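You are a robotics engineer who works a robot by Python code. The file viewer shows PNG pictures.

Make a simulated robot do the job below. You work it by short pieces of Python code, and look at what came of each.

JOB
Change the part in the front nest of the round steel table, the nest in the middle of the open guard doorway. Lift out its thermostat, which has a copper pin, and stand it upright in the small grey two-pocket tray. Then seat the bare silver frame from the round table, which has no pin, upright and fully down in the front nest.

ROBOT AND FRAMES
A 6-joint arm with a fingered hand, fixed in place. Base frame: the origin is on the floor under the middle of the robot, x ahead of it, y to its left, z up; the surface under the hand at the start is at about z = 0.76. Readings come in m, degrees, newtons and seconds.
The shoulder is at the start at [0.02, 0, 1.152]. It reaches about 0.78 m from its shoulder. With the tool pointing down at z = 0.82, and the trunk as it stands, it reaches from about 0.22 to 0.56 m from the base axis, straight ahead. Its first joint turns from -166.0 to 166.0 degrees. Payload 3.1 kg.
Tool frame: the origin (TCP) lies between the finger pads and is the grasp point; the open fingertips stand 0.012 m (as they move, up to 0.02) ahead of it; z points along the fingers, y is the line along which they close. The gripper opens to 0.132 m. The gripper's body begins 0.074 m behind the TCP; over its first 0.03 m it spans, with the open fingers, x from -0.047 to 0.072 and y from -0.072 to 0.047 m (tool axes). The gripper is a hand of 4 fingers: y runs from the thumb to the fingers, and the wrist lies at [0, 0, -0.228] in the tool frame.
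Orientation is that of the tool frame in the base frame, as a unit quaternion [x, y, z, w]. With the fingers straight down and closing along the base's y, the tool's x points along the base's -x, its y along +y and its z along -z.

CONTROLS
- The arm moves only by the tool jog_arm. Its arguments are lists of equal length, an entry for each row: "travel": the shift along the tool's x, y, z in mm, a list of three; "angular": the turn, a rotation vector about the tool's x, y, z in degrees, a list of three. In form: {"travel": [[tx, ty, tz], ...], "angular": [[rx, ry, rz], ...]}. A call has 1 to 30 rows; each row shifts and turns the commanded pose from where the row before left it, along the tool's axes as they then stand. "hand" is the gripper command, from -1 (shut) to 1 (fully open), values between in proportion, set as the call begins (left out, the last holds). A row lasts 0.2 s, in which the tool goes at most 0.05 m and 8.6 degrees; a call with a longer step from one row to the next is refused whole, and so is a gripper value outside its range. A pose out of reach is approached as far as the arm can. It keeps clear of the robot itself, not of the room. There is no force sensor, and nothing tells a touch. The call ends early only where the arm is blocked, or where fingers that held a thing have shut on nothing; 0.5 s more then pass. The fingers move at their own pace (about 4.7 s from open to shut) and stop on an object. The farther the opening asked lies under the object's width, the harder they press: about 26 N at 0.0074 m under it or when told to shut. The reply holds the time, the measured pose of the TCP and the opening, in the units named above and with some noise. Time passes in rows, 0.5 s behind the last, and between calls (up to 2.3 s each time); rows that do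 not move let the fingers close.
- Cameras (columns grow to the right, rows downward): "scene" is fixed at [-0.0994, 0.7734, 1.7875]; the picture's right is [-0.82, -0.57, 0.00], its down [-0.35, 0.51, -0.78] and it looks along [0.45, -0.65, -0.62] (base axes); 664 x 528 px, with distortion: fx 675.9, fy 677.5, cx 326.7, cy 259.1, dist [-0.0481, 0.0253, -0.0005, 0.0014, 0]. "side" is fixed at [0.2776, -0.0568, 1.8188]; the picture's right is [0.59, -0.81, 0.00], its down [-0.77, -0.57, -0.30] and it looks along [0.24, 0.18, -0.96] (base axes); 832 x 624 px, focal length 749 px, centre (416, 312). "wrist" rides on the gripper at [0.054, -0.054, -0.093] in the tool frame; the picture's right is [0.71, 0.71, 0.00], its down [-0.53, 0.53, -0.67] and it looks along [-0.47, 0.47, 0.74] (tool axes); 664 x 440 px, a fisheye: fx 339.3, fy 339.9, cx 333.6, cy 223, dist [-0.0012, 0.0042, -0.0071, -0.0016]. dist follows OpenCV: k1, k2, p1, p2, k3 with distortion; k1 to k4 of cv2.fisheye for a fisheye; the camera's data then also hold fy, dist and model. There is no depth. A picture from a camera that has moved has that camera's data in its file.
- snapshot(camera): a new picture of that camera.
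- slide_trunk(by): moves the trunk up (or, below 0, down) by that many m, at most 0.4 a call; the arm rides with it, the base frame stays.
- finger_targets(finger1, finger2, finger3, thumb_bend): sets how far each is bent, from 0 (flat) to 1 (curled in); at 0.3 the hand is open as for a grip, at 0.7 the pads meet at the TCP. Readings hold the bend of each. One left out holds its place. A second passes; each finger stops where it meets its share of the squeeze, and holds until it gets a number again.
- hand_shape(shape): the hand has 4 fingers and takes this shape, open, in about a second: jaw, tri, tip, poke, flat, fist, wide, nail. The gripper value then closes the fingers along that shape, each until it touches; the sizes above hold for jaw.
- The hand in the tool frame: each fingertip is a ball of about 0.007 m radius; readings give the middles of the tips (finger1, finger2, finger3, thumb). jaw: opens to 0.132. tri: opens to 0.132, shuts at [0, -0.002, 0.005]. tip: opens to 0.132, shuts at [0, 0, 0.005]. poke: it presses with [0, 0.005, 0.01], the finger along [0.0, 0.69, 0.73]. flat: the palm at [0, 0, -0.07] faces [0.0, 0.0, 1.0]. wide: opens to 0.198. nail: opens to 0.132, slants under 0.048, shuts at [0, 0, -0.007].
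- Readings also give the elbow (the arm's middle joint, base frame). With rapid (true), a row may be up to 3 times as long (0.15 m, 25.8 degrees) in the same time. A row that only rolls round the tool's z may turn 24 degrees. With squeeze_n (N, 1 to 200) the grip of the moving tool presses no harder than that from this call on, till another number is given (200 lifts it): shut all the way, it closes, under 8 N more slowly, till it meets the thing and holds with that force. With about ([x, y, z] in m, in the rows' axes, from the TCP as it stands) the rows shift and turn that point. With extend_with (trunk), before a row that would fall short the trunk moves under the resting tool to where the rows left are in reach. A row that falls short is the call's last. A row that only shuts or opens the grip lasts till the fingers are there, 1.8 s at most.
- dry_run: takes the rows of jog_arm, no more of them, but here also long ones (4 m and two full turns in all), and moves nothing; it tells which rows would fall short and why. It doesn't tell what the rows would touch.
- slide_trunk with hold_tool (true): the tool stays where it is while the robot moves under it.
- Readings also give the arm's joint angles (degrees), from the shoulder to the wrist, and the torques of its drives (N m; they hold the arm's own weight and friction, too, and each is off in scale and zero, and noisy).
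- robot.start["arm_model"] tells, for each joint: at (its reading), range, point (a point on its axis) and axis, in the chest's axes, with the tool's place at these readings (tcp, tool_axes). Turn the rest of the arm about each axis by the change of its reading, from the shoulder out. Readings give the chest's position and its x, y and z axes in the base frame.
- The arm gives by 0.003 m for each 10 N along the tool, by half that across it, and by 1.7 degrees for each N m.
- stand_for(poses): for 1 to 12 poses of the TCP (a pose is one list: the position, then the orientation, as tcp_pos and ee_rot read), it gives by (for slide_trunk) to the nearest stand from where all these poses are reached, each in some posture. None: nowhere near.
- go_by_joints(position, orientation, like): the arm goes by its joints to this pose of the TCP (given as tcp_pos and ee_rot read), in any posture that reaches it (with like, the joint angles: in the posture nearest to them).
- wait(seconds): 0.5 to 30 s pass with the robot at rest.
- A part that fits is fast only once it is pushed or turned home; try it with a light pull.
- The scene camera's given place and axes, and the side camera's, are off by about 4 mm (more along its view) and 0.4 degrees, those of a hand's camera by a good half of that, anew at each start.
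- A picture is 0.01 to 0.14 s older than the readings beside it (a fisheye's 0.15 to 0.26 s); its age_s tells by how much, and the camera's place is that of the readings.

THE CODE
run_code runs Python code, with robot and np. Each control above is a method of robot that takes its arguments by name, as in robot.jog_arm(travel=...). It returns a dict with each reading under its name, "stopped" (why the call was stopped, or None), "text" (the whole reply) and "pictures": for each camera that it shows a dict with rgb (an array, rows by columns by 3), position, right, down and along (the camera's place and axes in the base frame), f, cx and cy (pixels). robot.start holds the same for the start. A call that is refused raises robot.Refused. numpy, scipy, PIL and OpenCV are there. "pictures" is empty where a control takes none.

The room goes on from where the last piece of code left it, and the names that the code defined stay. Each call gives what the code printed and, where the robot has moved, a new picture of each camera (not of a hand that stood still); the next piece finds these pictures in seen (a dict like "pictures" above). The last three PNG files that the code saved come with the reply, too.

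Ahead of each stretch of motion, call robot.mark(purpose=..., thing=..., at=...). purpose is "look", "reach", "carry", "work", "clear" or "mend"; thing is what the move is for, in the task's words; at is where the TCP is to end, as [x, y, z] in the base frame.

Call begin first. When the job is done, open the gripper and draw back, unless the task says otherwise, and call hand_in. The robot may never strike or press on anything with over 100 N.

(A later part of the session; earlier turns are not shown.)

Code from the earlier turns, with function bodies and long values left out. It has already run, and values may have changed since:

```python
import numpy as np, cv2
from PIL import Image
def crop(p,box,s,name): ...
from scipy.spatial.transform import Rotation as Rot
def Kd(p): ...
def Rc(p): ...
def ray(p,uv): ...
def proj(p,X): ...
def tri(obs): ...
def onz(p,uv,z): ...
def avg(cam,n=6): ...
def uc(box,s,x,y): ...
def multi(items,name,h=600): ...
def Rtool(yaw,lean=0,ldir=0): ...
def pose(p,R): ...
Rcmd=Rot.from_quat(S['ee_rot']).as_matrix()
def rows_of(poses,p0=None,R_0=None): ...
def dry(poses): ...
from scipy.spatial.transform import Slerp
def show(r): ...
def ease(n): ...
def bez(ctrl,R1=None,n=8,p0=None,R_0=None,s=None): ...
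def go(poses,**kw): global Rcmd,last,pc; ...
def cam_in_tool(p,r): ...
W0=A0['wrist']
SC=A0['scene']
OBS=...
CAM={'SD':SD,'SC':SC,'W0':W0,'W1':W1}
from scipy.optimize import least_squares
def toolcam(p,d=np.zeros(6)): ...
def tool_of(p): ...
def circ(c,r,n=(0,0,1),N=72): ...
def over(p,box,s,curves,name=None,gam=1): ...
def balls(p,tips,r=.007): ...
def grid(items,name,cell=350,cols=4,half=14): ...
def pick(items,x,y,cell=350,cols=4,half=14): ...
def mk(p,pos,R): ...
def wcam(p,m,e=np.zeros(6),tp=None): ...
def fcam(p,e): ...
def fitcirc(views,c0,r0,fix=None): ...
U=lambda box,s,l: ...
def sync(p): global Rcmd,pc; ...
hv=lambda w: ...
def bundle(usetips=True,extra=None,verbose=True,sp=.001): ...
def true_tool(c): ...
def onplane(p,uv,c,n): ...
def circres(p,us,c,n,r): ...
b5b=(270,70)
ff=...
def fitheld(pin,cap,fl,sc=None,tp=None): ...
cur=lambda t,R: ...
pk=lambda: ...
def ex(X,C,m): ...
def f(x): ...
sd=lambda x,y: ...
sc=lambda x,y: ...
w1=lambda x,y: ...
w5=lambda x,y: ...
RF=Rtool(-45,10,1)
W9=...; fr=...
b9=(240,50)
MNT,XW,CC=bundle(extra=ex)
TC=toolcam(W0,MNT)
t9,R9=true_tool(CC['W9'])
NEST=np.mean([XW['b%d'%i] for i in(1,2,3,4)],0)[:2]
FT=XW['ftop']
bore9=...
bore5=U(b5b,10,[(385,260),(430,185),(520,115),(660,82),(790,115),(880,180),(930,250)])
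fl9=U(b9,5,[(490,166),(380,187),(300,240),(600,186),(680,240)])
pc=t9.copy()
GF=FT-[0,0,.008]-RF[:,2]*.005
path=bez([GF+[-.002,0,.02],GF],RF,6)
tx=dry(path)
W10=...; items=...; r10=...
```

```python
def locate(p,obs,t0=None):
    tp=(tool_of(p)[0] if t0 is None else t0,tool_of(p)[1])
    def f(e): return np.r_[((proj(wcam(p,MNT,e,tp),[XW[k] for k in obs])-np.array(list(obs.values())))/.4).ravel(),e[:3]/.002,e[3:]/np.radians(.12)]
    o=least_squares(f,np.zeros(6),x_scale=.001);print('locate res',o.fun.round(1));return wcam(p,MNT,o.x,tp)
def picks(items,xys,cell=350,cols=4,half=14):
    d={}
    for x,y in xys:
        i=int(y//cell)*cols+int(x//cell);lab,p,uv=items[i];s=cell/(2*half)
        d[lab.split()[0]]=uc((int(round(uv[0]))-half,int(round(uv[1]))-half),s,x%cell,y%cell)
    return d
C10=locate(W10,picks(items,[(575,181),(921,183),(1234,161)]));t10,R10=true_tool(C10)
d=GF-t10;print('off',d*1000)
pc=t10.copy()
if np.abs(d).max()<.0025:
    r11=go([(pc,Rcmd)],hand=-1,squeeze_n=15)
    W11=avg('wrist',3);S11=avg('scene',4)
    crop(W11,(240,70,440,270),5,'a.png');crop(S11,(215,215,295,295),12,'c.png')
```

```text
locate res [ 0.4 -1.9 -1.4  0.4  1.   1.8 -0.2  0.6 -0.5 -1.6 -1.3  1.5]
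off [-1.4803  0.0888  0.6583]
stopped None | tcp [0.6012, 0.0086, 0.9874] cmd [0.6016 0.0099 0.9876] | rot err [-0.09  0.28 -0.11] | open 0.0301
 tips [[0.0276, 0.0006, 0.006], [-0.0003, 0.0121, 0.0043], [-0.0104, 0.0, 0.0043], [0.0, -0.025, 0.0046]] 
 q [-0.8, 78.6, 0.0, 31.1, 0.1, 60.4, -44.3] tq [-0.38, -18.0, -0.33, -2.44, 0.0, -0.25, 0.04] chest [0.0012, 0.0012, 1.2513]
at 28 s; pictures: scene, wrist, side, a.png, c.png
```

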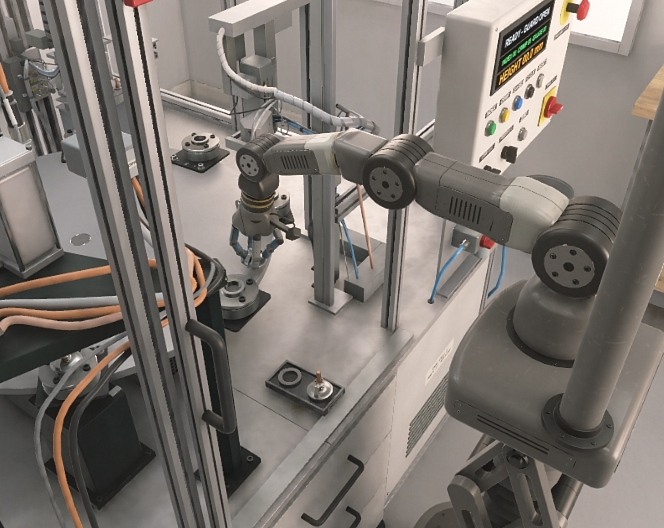

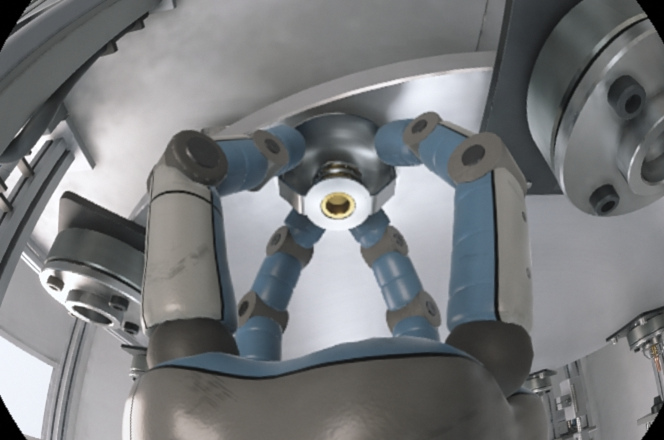

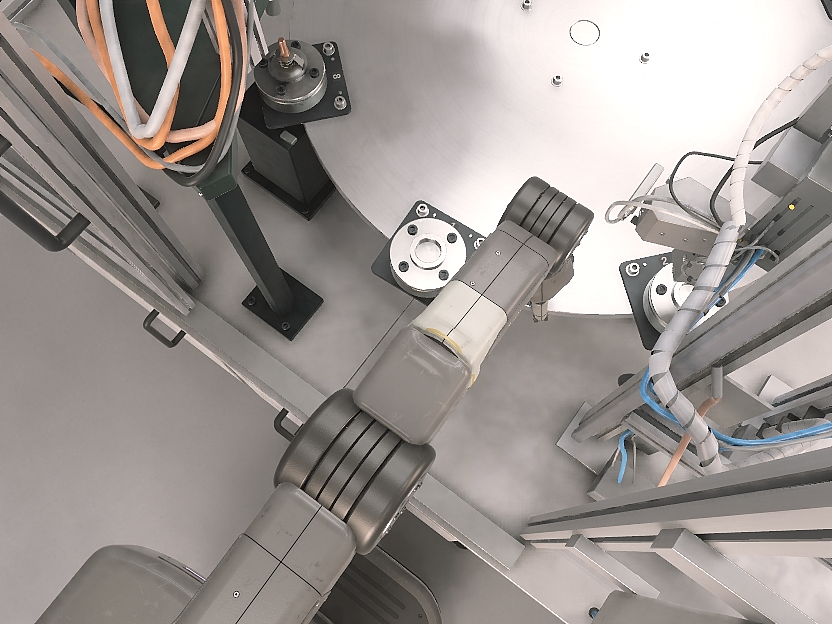

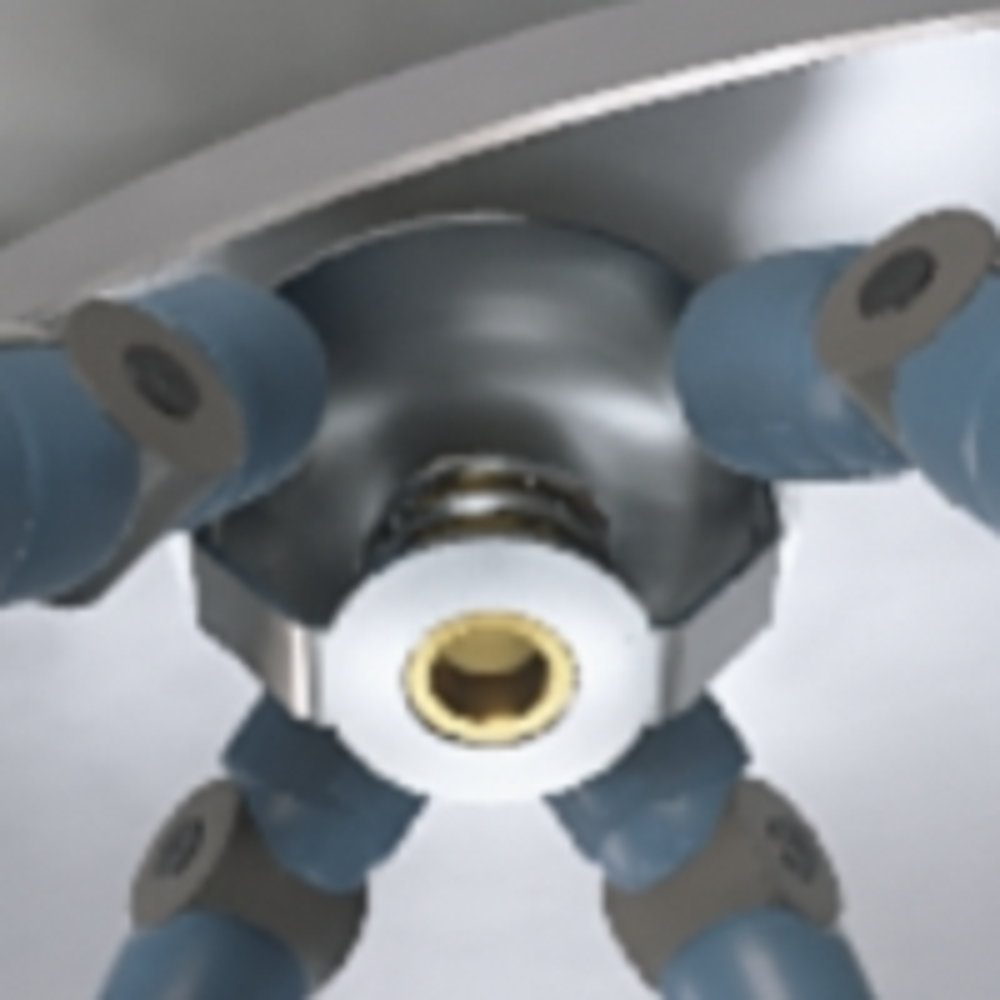

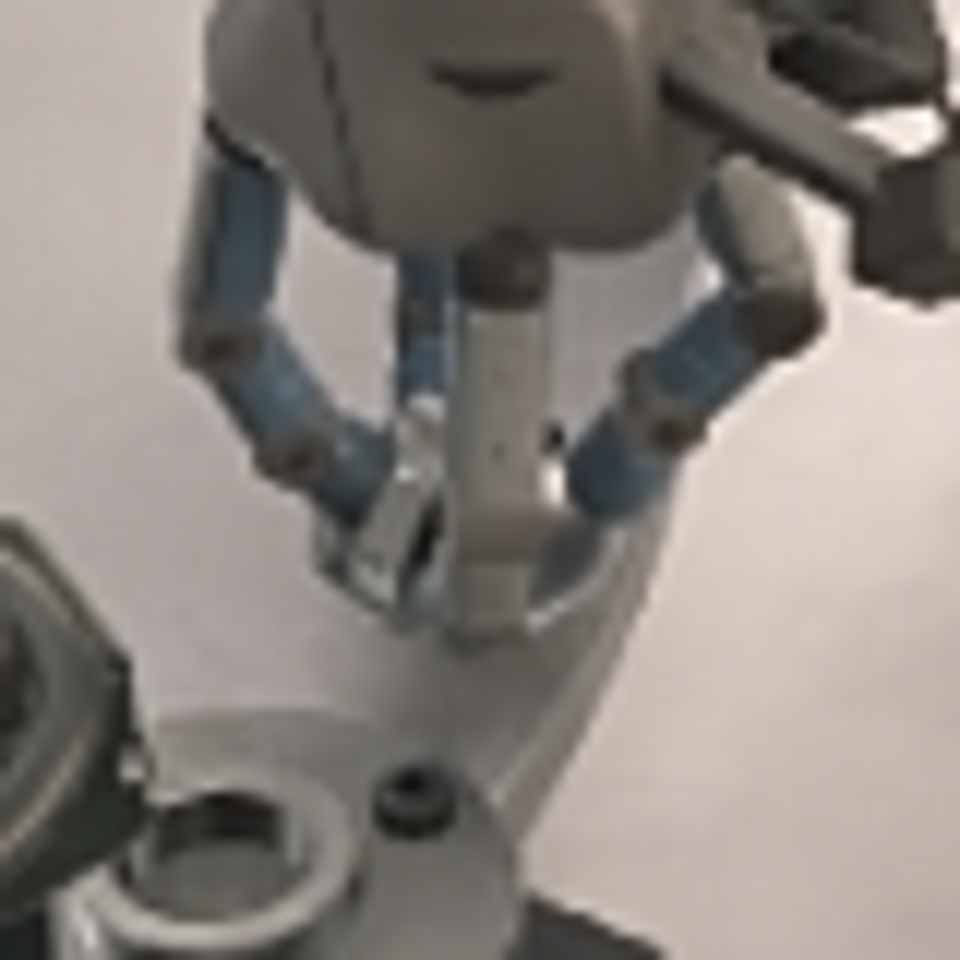

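```python
b10=(240,70)
k10={'Ltn':(305,628),'Ltf':(313,708),'Lkn':(186,530),'Lkf':(203,605),'Rtn':(670,632),'Rtf':(665,708),'Rkn':(783,530),'Rkf':(765,606),'c':(489,680)}
def model(g):
    w,yt,zt,yk,zk=g
    M={'c':[0,0,0]}
    for s,sy in(('L',-1),('R',1)):
        for e,sx in(('n',-1),('f',1)):
            M[s+'t'+e]=[sx*w,sy*yt,zt];M[s+'k'+e]=[sx*w,sy*yk,zk]
    return {k:np.array(v,float) for k,v in M.items()}
fl10=U(b10,5,[(490,214),(400,225),(300,268),(580,226),(700,275),(177,515),(803,485)])
def f(x):
    M=model(x[:5]);R=Rot.from_rotvec([0,0,x[8]]).as_matrix();c=FT+x[5:8]
    return np.r_[((proj(C10,[c+R@M[k] for k in k10])-np.array(U(b10,5,k10.values())))/.5).ravel(),x[5:8]/.0007,np.array(circres(C10,fl10,c+[0,0,x[9]],np.array([0,0,1.]),.025))/.3]
o=least_squares(f,[.004,.012,0,.021,-.013,0,0,0,0,-.021],x_scale=.001);print(o.x*1000,o.fun.round(1));FM=model(o.x[:5]);ZF=o.x[9]
def fitframe(kp,fl,x0=None,cap=[]):
    # pose of the frame in the tool frame; x: top centre, rotation from 'aligned with the tool'
    B=Rtool(-45).T
    def f(x):
        R=B@Rot.from_rotvec(x[3:]).as_matrix();c=x[:3]
        return np.r_[((proj(TC,[c+R@FM[k] for k in kp])-np.array(list(kp.values())))/.5).ravel(),np.array(circres(TC,fl,c+R[:,2]*ZF,R[:,2],.025))/.25]
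    o=least_squares(f,[0,0,-.003,0,0,0] if x0 is None else x0,x_scale=[.001]*3+[.02]*3)
    print('res',o.fun.round(1),'\n sd',np.sqrt(np.diag(np.linalg.inv(o.jac.T@o.jac))),'\n top in tool',o.x[:3]*1000,'rot vs tool',np.degrees(o.x[3:]))
    return o.x[:3],B@Rot.from_rotvec(o.x[3:]).as_matrix()
KP=lambda d,b=b10,s=5:{k:uc(b,s,*v) for k,v in d.items()}
c,R=fitframe(KP(k10),fl10);print(' tips in frame',[(R.T@(np.array(x)-c)*1000).round(1) for x in r10['fingertips']])
k11={'Ltn':(300,628),'Ltf':(303,720),'Lkn':(195,533),'Lkf':(199,624),'Rtn':(672,628),'Rtf':(672,720),'Rkn':(779,535),'Rkf':(772,625),'c':(492,679)}
c,R=fitframe(KP(k11),U(b10,5,[(490,210),(400,222),(280,283),(580,222),(695,280)]));print(' tips in frame',[(R.T@(np.array(x)-c)*1000).round(1) for x in r11['fingertips']])
print('world',t10+R10@c,R10@R[:,2]);print(r11['text'])
```

```text
[  4.0993  12.6453  -0.9946  21.7398 -11.1954   0.0211  -0.2011  -0.2402
   3.325  -20.2952] [-0.5  0.9 -0.3 -0.3  1.6 -0.5 -0.   0.3  0.6 -0.4 -1.5 -0.1  0.1 -0.
  1.6  0.3 -0.6  0.1  0.  -0.3 -0.3  0.5  0.  -1.5  0.1  0.5 -0.2 -0. ]
res [-0.1  0.9 -0.1 -0.3  1.6 -0.5 -0.2  0.3  0.9 -0.5 -1.4 -0.2  0.  -0.1
  1.3  0.2 -0.3  0.1  0.7  0.1 -1.7  0.1  0.7 -0.6  0.4] 
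 sd [0.0001 0.0001 0.0003 0.0064 0.013  0.007 ] 
 top in tool [-0.058   0.0074 -3.5043] rot vs tool [-0.3367  9.955  -0.2492]
 tips in frame [array([-17.8,  19.7, -12.7]), array([21.2, 20. , -5.5]), array([ 21.5, -19.4,  -4.7]), array([-17.9, -19.6, -11.7])]
res [ 0.4 -0.8  2.2 -1.9 -3.2  1.4 -0.2 -0.3  1.5 -0.5 -2.3 -1.8  3.1  1.
  0.6 -0.4 -1.5  0.9  1.8  1.1 -1.3  1.5 -0.3] 
 sd [0.0002 0.0002 0.0003 0.0081 0.0123 0.0071] 
 top in tool [ 1.1011 -1.1943 -5.6714] rot vs tool [-0.1324  2.7783 -0.0657]
 tips in frame [array([-16.9,  20. , -12.5]), array([10.9,  8.4, -9.4]), array([ 9.5, -7.3, -9.5]), array([-15.5, -17.6, -11.1])]
world [0.599  0.0098 0.9929] [-0.1249  0.002   0.9922]
clock: 28.2
tcp_pos: [0.6012, 0.0086, 0.9874]
ee_rot: [0.382, 0.92, 0.033, 0.078]
opening: 0.0301
shape: jaw
bend: [0.57, 0.68, 0.68, 0.58]
fingertips: [[0.0276, 0.0006, 0.006], [-0.0003, 0.0121, 0.0043], [-0.0104, 0.0, 0.0043], [0.0, -0.025, 0.0046]]
joint angles: [-0.8, 78.6, 0.0, 31.1, 0.1, 60.4, -44.3]
joint torques: [-0.38, -18.0, -0.33, -2.44, 0.0, -0.25, 0.04]
elbow: [0.2976, 0.0064, 1.2716]
joints allow a turn about the tool's z of: [210.0, -120.0]
trunk travel left (down, up): [-0.377, 0.008]
chest position: [0.0012, 0.0012, 1.2513]
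chest axes: [[1.0, 0.0, -0.0012], [0.0, 1.0, -0.0008], [0.0012, 0.0008, 1.0]]
at 28 s; pictures: none, as the robot has not moved
```

```python
robot.mark(purpose='reach',thing='bare silver frame',at=(pc+[-.001,0,.003]).tolist())
p1=pc+[-.001,0,.003]
r12=go(bez([p1],None,2)+[(p1,Rcmd)]*4,hand=-1)
W12=avg('wrist',3);S12=avg('scene',4)
crop(W12,(240,70,440,270),5,'a.png');crop(S12,(215,215,295,295),12,'c.png')
```

```text
stopped None | tcp [0.6014, 0.0087, 0.9899] cmd [0.6006 0.0099 0.9906] | rot err [-0.03  0.13 -0.1 ] | open 0.0301
 tips [[0.0276, 0.0006, 0.006], [-0.0003, 0.0121, 0.0043], [-0.0104, 0.0, 0.0043], [0.0, -0.025, 0.0046]] 
 q [-0.7, 77.5, 0.0, 33.0, 0.1, 59.6, -44.3] tq [-0.21, -20.07, -0.55, -3.06, -0.03, -0.19, 0.04] chest [0.0019, 0.0012, 1.2513]
at 30 s; pictures: scene, wrist, side, a.png, c.png
```

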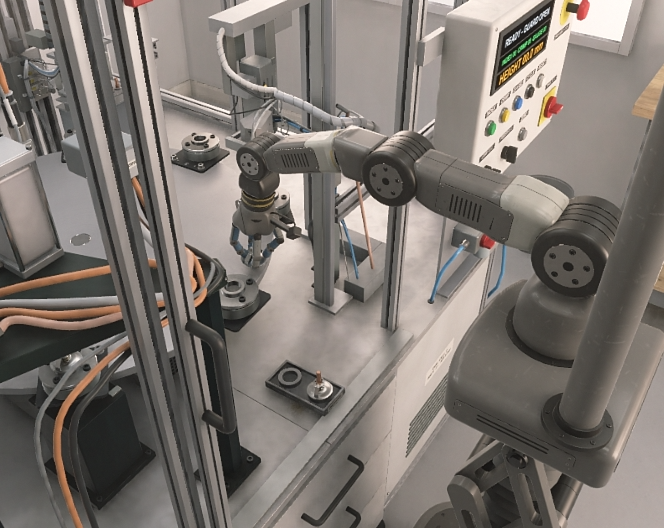

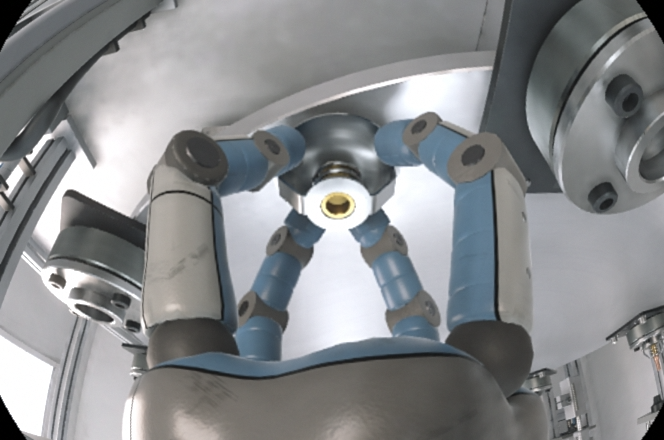

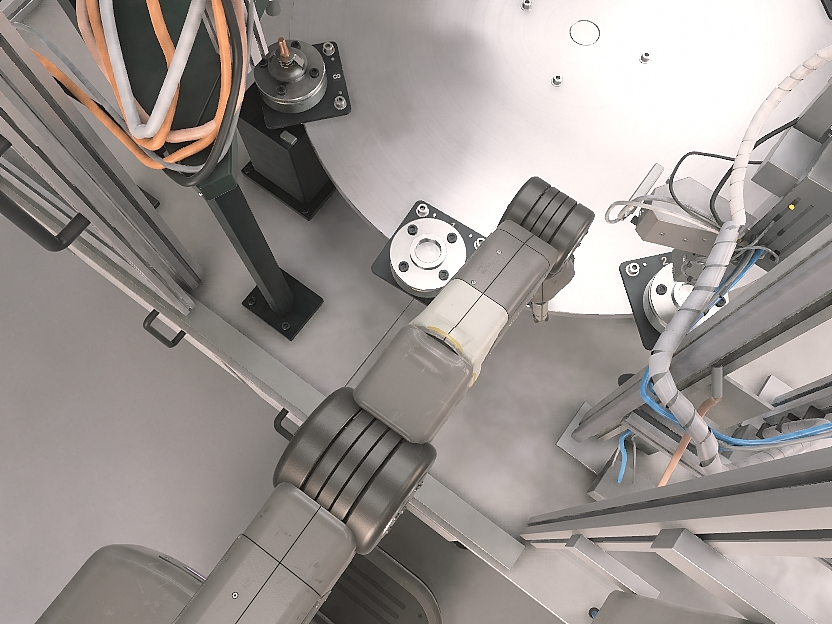

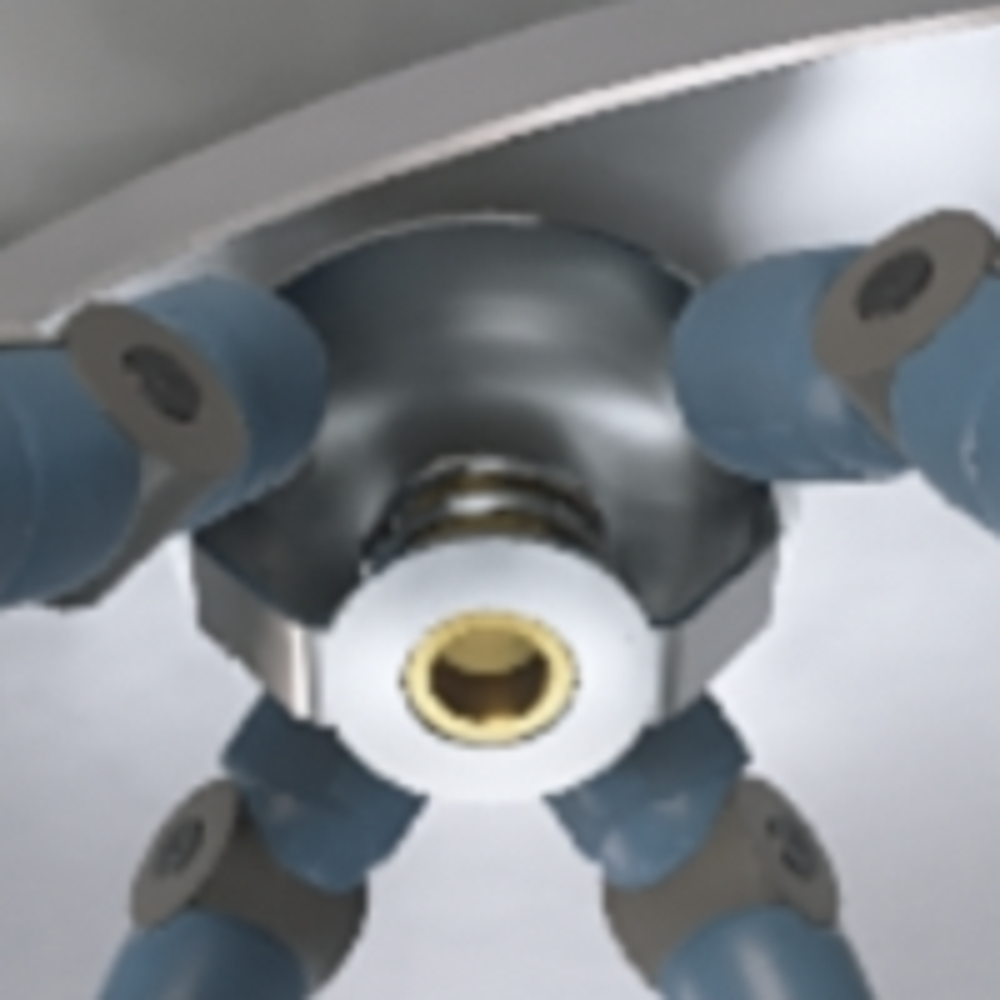

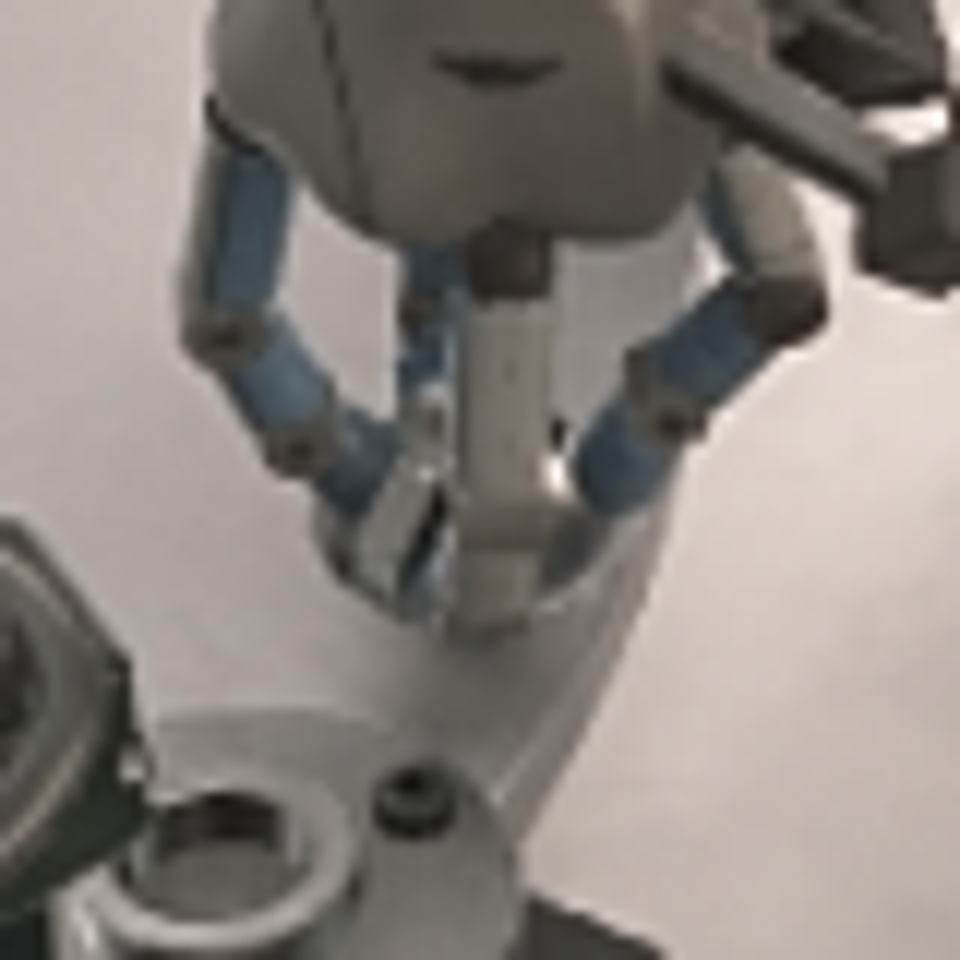

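```python
HF_c,HF_R=c,R
FLF=HF_c+HF_R[:,2]*ZF
RN=Rtool(-45,2.8,0);print('axis',RN@HF_R[:,2],'flange in tool',FLF)
RING=np.array([.5530,.1222,1.006])
hover=RING+[0,0,.026]-RN@FLF
n=13;s=ease(n)
pp=bez([[.596,.012,1.05],[.565,.06,1.09],[hover[0]-.002,hover[1],1.08],hover],None,n)
sl=Slerp([0,1],Rot.from_matrix([Rcmd,RN]));w=np.clip((s-.25)/.75,0,1);w=w*w*(3-2*w)
path=[(p,sl(x).as_matrix()) for (p,_),x in zip(pp,w)]
print([round(float(np.linalg.norm(p-Q[:,2]*.228-[.0205,0,1.252])),4) for p,Q in [(pc,Rcmd)]+path])
tx=dry(path+[(hover-[0,0,.03],RN)]);print(tx)
if tx.startswith('every'):
    robot.mark(purpose='carry',thing='bare silver frame to the front nest',at=(hover-[0,0,.026]).tolist())
    r13=go(path)
    W13=avg('wrist',4);S13=avg('scene',4);D13=avg('side',3);t13,R13=tool_of(W13);print(t13)
    q=wcam(W13,MNT);b13=(230,20,440,240)
    over(q,b13,5,[circ(RING,.0153),circ(RING,.0212)],'a.png')
    items=[(k+' W13',W13,proj(q,XW[k])[0]) for k in('b1','b2','b3','b4','s1','s2','t1','s82','s21','b21')];grid(items,'b.png')
    multi([(S13,(200,240,275,320)),(D13,(385,210,475,300))],'c.png',720)
```

```text
axis [-0.0004  0.0023  1.    ] flange in tool [ 0.0018 -0.0019  0.0146]
[0.5419, 0.5415, 0.5402, 0.5377, 0.5339, 0.5296, 0.5277, 0.5285, 0.5309, 0.5336, 0.5359, 0.5373, 0.5378, 0.5378]
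every row is in reach
fingertips at the last pose, as now bent (base frame): [[0.536, 0.141, 1.009], [0.563, 0.13, 1.013], [0.563, 0.114, 1.013], [0.538, 0.105, 1.01]]
stopped None | tcp [0.5544, 0.1213, 1.046] cmd [0.5549 0.1223 1.0467] | rot err [ 0.46  0.01 -0.06] | open 0.03
 tips [[0.0276, 0.0006, 0.006], [-0.0003, 0.0121, 0.0043], [-0.0104, 0.0, 0.0043], [0.0, -0.025, 0.0046]] 
 q [-12.9, 67.6, 0.0, 40.3, -0.4, 69.1, -31.9] tq [-0.61, -19.17, -0.43, -3.4, -0.12, -0.05, 0.09] chest [0.0018, 0.0015, 1.2513]
[0.5542 0.1225 1.0459]
at 33 s; pictures: scene, wrist, side, a.png, b.png, c.png
```

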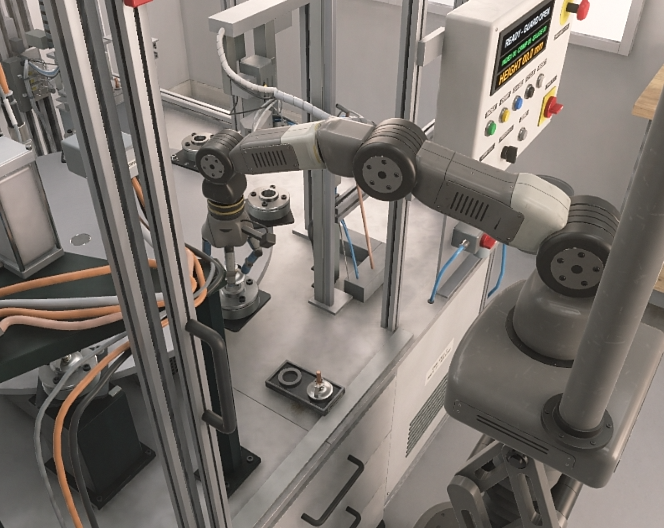

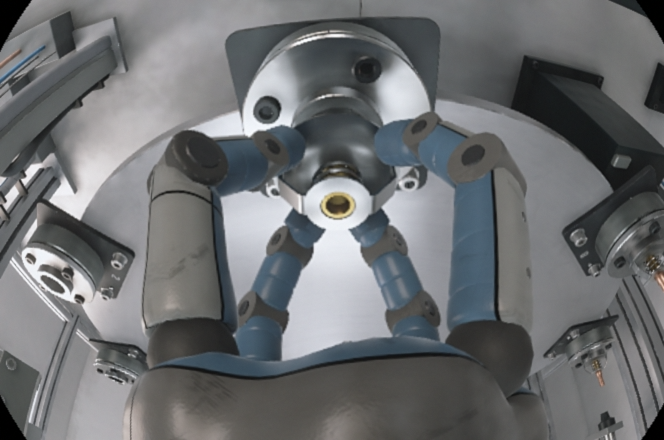

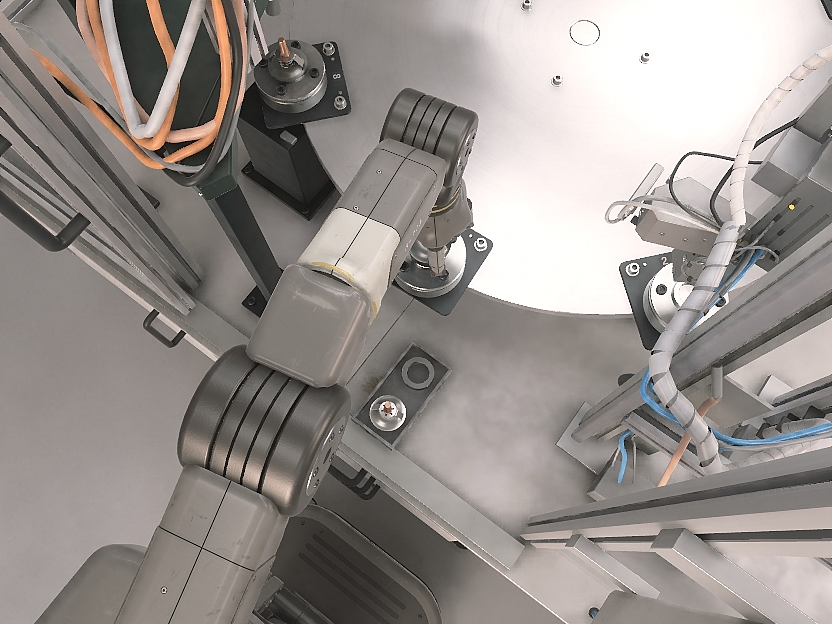

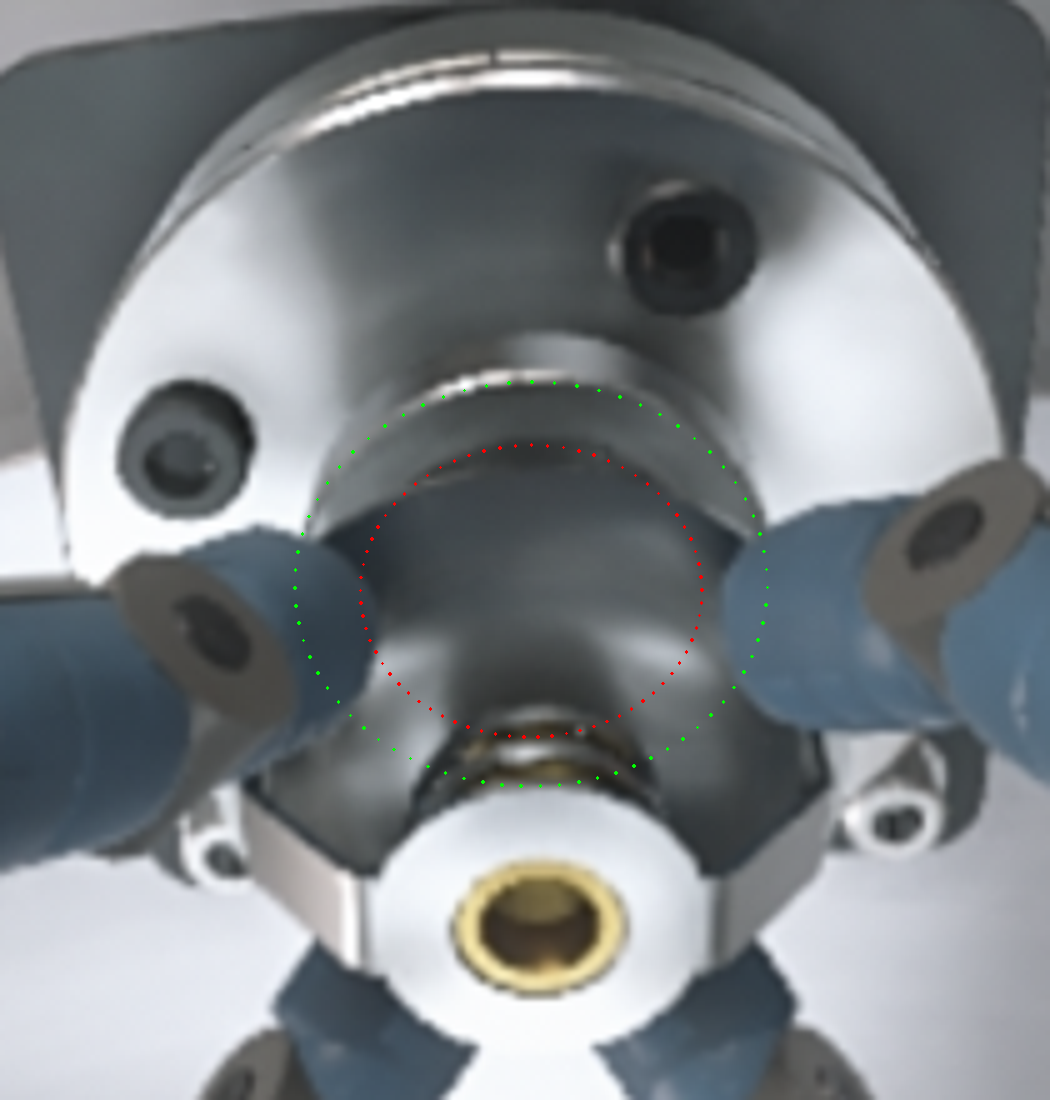

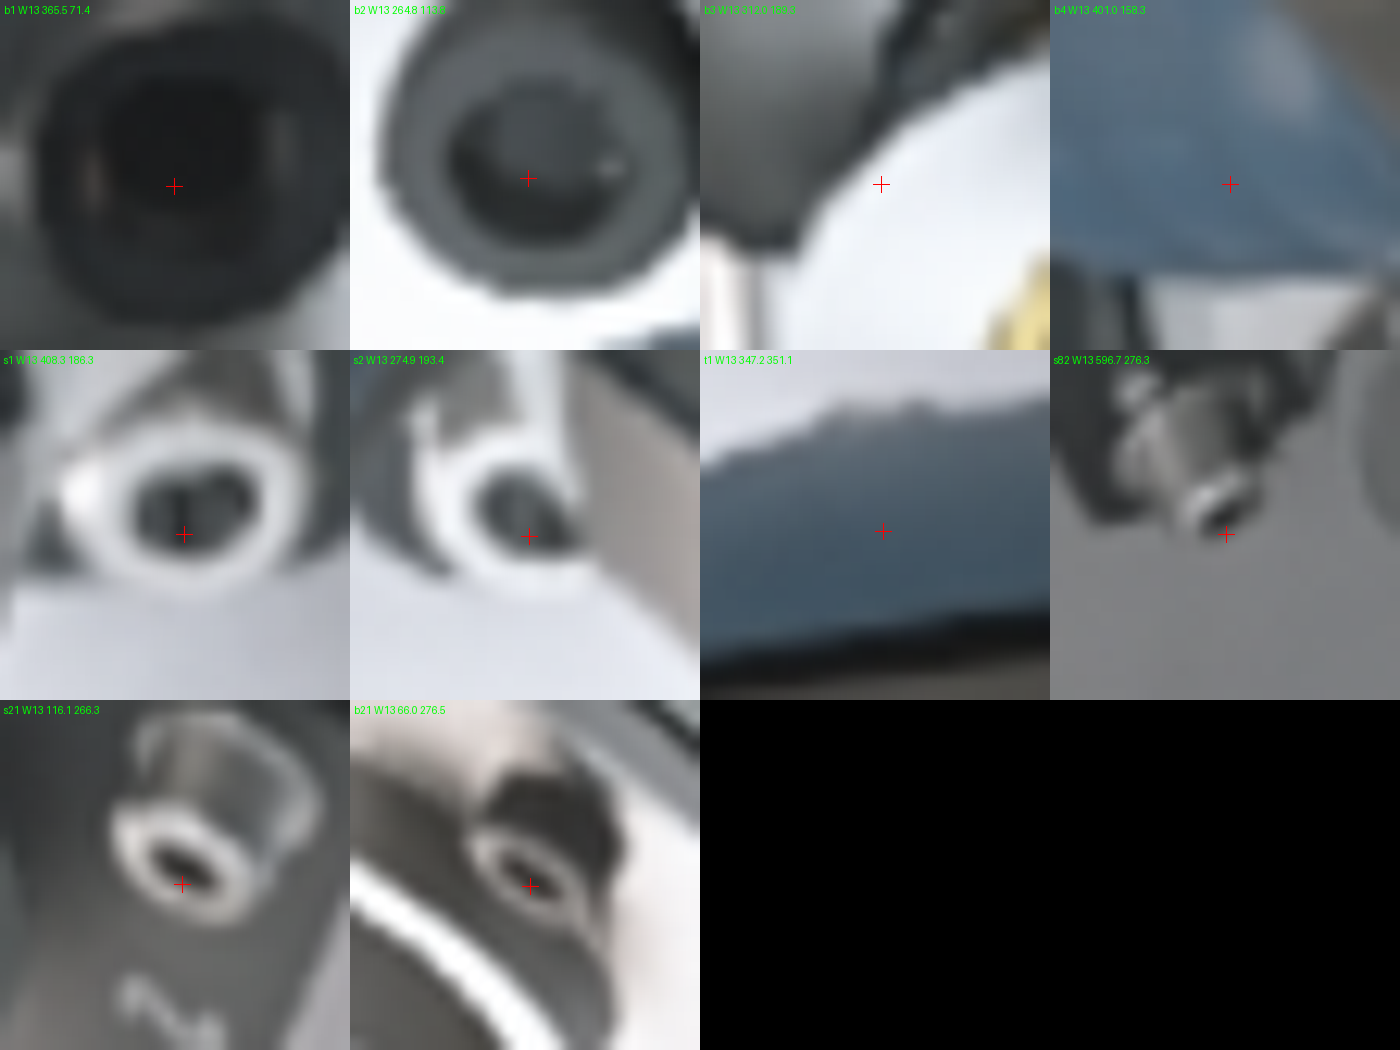

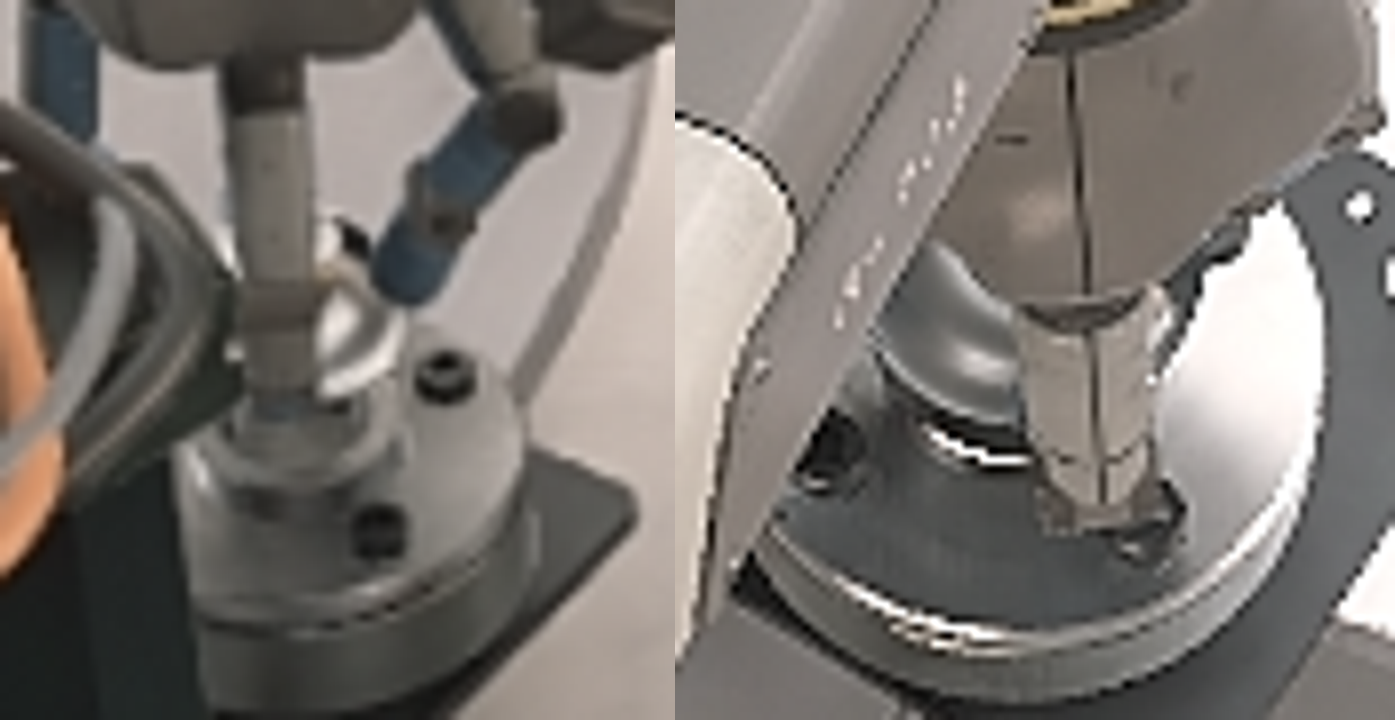

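```python
C13=locate(W13,picks(items,[(188,172),(540,161),(196,512),(530,513),(1224,515),(185,870),(531,877)]));t13,R13=true_tool(C13)
print('tool',t13,'flange-ring',(t13+R13@FLF-RING)*1000,'axis',R13@HF_R[:,2])
def fcur(t,R,c=None,Q=None):
    c=HF_c if c is None else c;Q=HF_R if Q is None else Q;n=R@Q[:,2]
    return [circ(t+R@c,.012,n),circ(t+R@c+n*ZF,.025,n),np.array([t+R@(c+Q@v) for v in FM.values()])]
def side2(ims,name):
    o=Image.new('RGB',(sum(i.width for i in ims),max(i.height for i in ims)));x=0
    for i in ims:o.paste(i,(x,0));x+=i.width
    o.save(name)
cv=fcur(t13,R13)+[circ(RING,.0153)]
side2([over(dict(CC['SC'],rgb=S13['rgb']),(210,255,260,305),14,cv),over(dict(CC['SD'],rgb=D13['rgb']),(400,220,458,278),12,cv)],'a.png')
over(C13,(270,100,405,235),9,fcur(t13,R13),'b.png')
over(C10,(270,100,405,235),9,[circ(FT,.012),circ(FT+[0,0,ZF],.025),np.array([FT+v for v in FM.values()])],'c.png',gam=2)
```

```text
locate res [-0.2 -1.   0.2 -0.4 -1.3  0.6  1.2  1.   0.1  0.5 -0.   0.4  0.4 -0.3
  0.2 -0.2  0.3  0.7 -1.3  0.2]
tool [0.5546 0.122  1.0465] flange-ring [-0.2711 -0.2465 25.7924] axis [-0.0046 -0.0027  1.    ]
at 33 s; pictures: a.png, b.png, c.png
```

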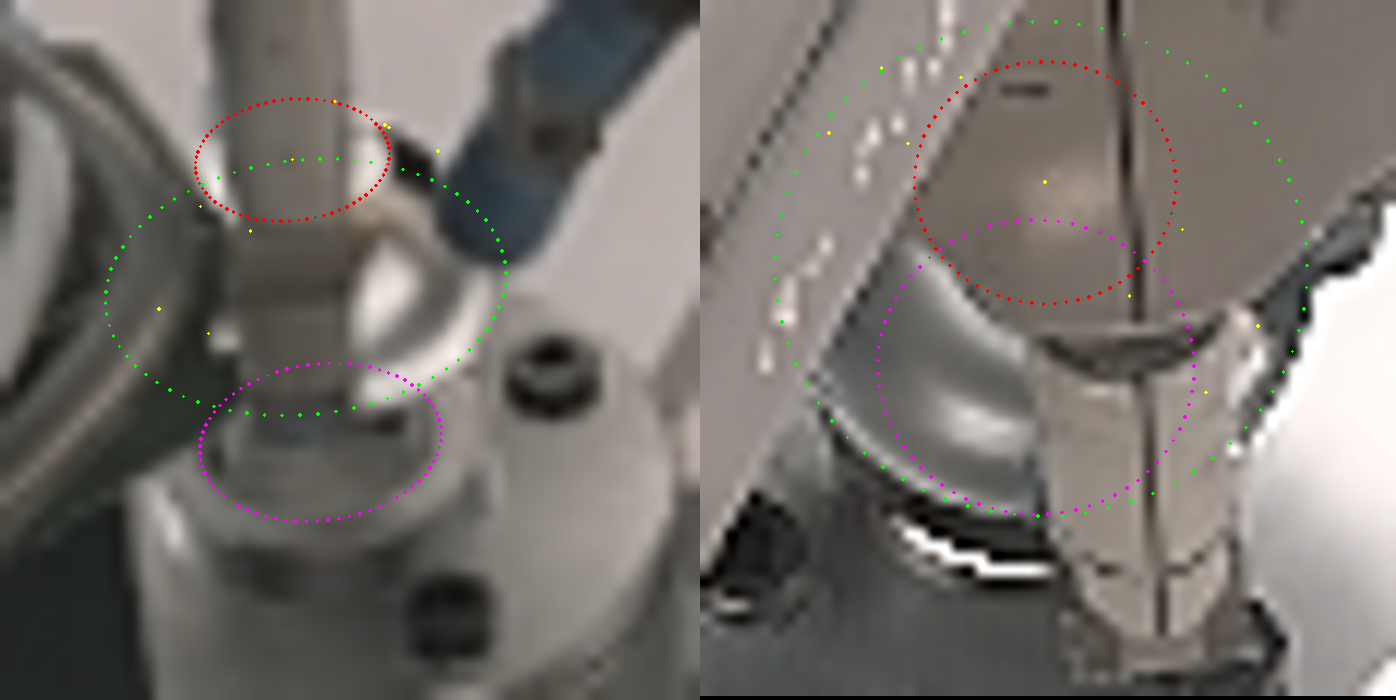

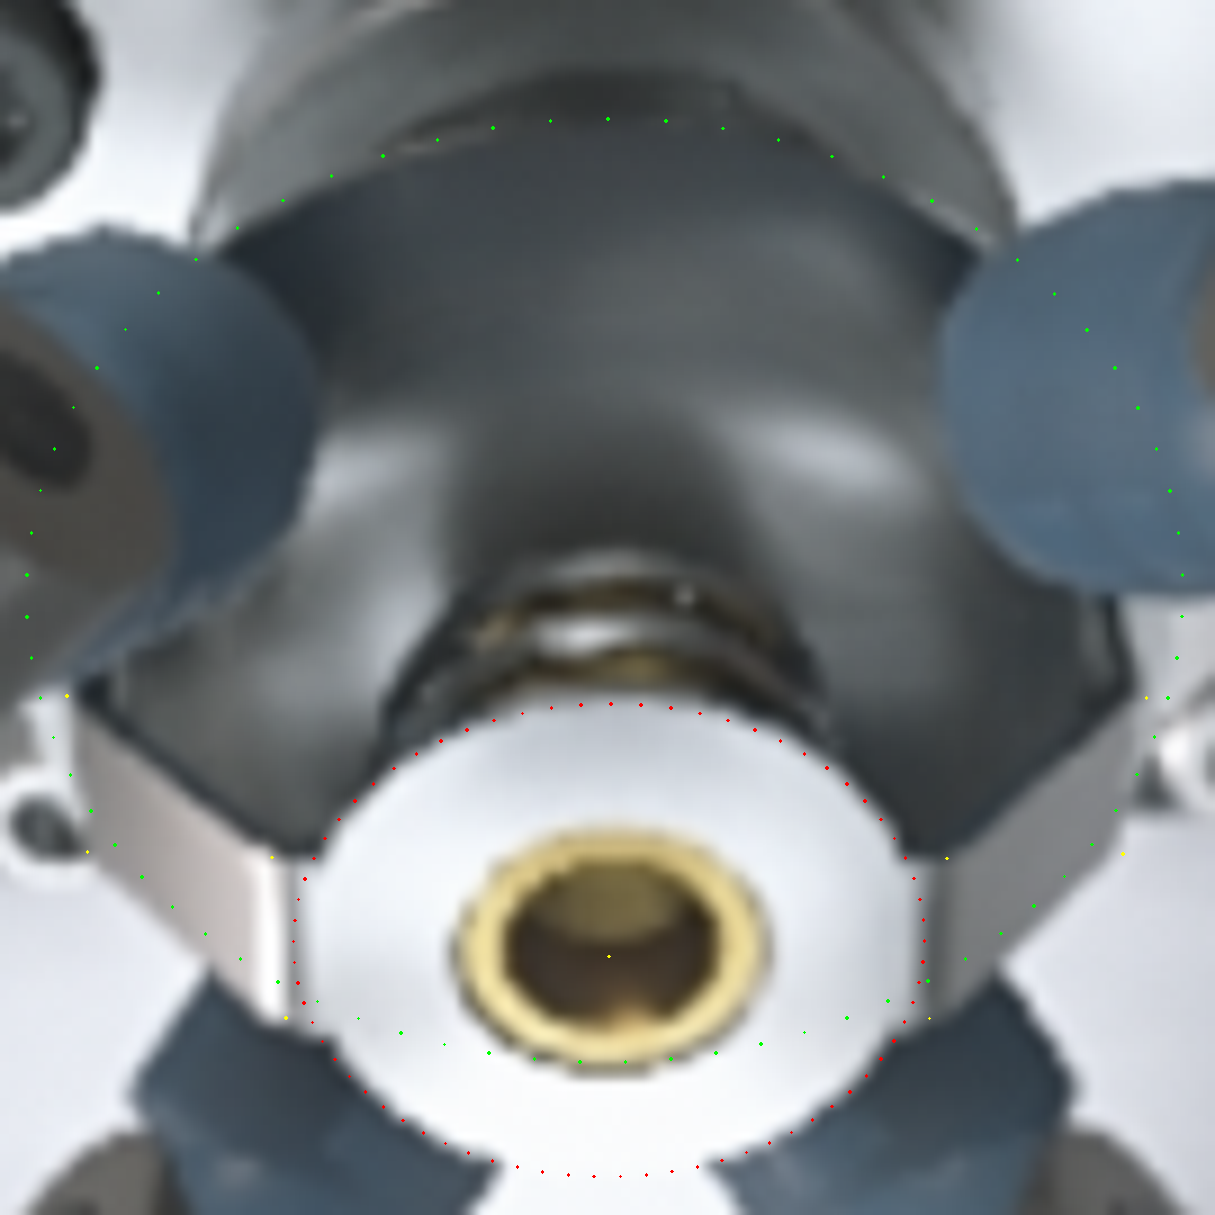

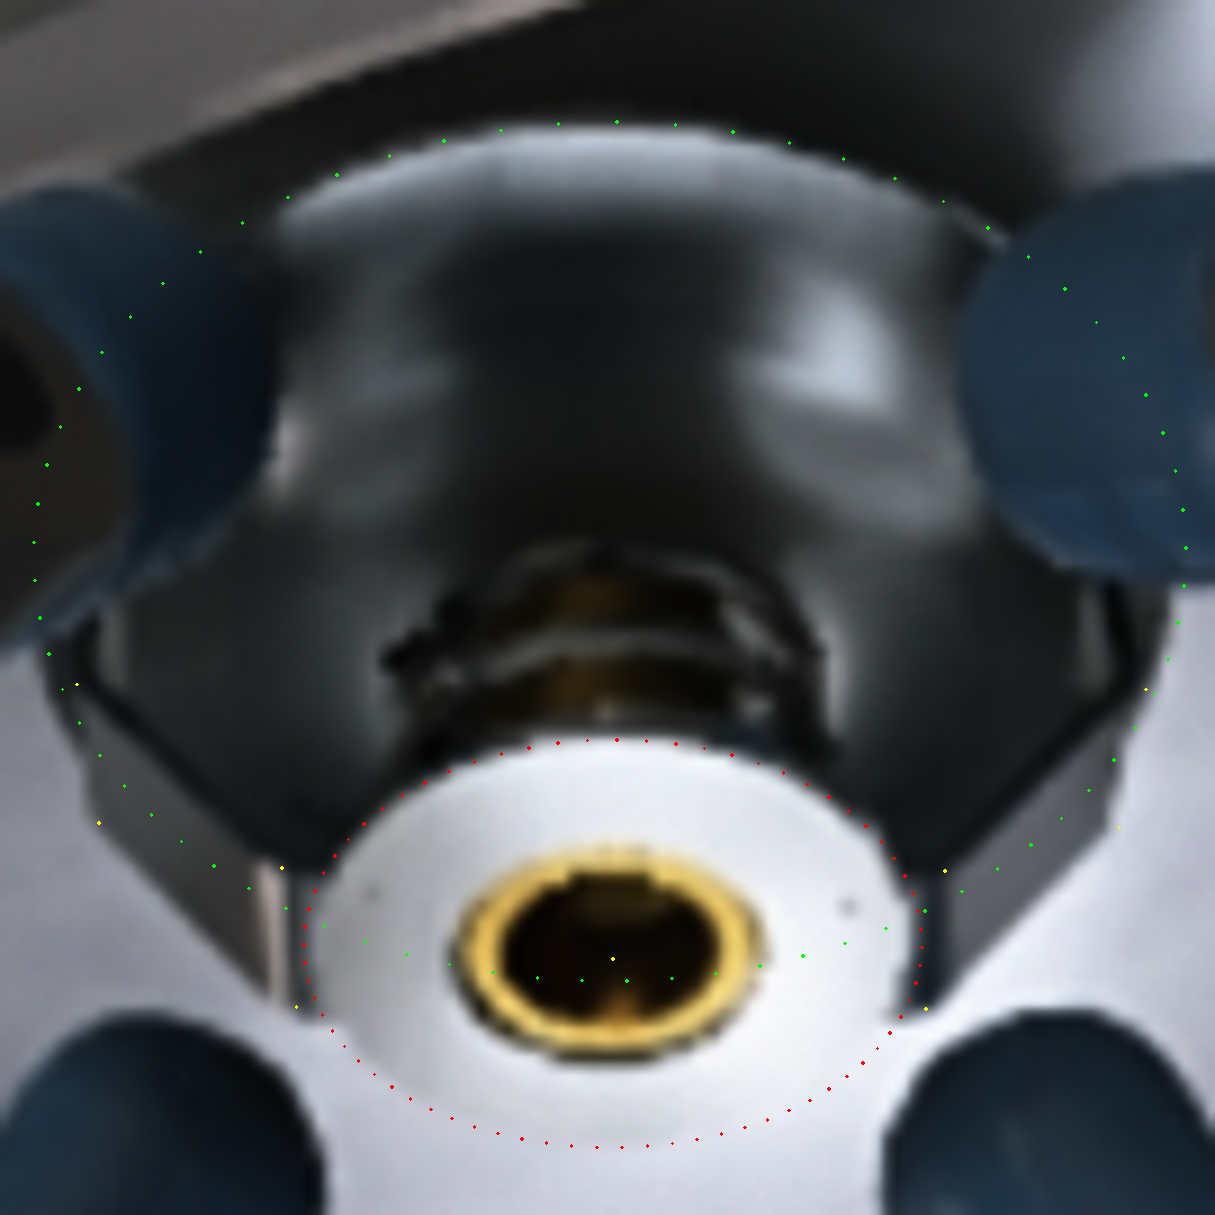

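```python
pc=t13.copy()
r14=go(bez([pc+[.0001,.0003,-.008],pc+[.0001,.0003,-.0255]],None,8))
W14=avg('wrist',4);S14=avg('scene',4);t14,R14=tool_of(W14);print(t14)
q=wcam(W14,MNT)
over(q,b13,5,[circ([*RING[:2],1.0292],.012),circ([*RING[:2],1.0292+ZF],.025)],'a.png')
items=[(k+' W14',W14,proj(q,XW[k])[0]) for k in('b1','b2','s1','s2','s82','s21','b21')];grid(items,'b.png')
multi([(S14,(200,245,275,325)),(SC,(200,245,275,325))],'c.png',720)
```

```text
stopped None | tcp [0.5551, 0.1237, 1.0238] cmd [0.5547 0.1223 1.021 ] | rot err [ 0.31 -0.05 -0.02] | open 0.0301
 tips [[0.0276, 0.0006, 0.006], [-0.0003, 0.0121, 0.0043], [-0.0104, 0.0, 0.0043], [0.0, -0.025, 0.0046]] 
 q [-12.9, 70.8, 0.0, 38.6, -0.3, 67.8, -32.0] tq [0.33, -14.57, -0.39, -1.65, -0.19, -0.49, 0.02] chest [0.0006, 0.0017, 1.252]
[0.5545 0.1229 1.0242]
at 35 s; pictures: scene, wrist, side, a.png, b.png, c.png
```

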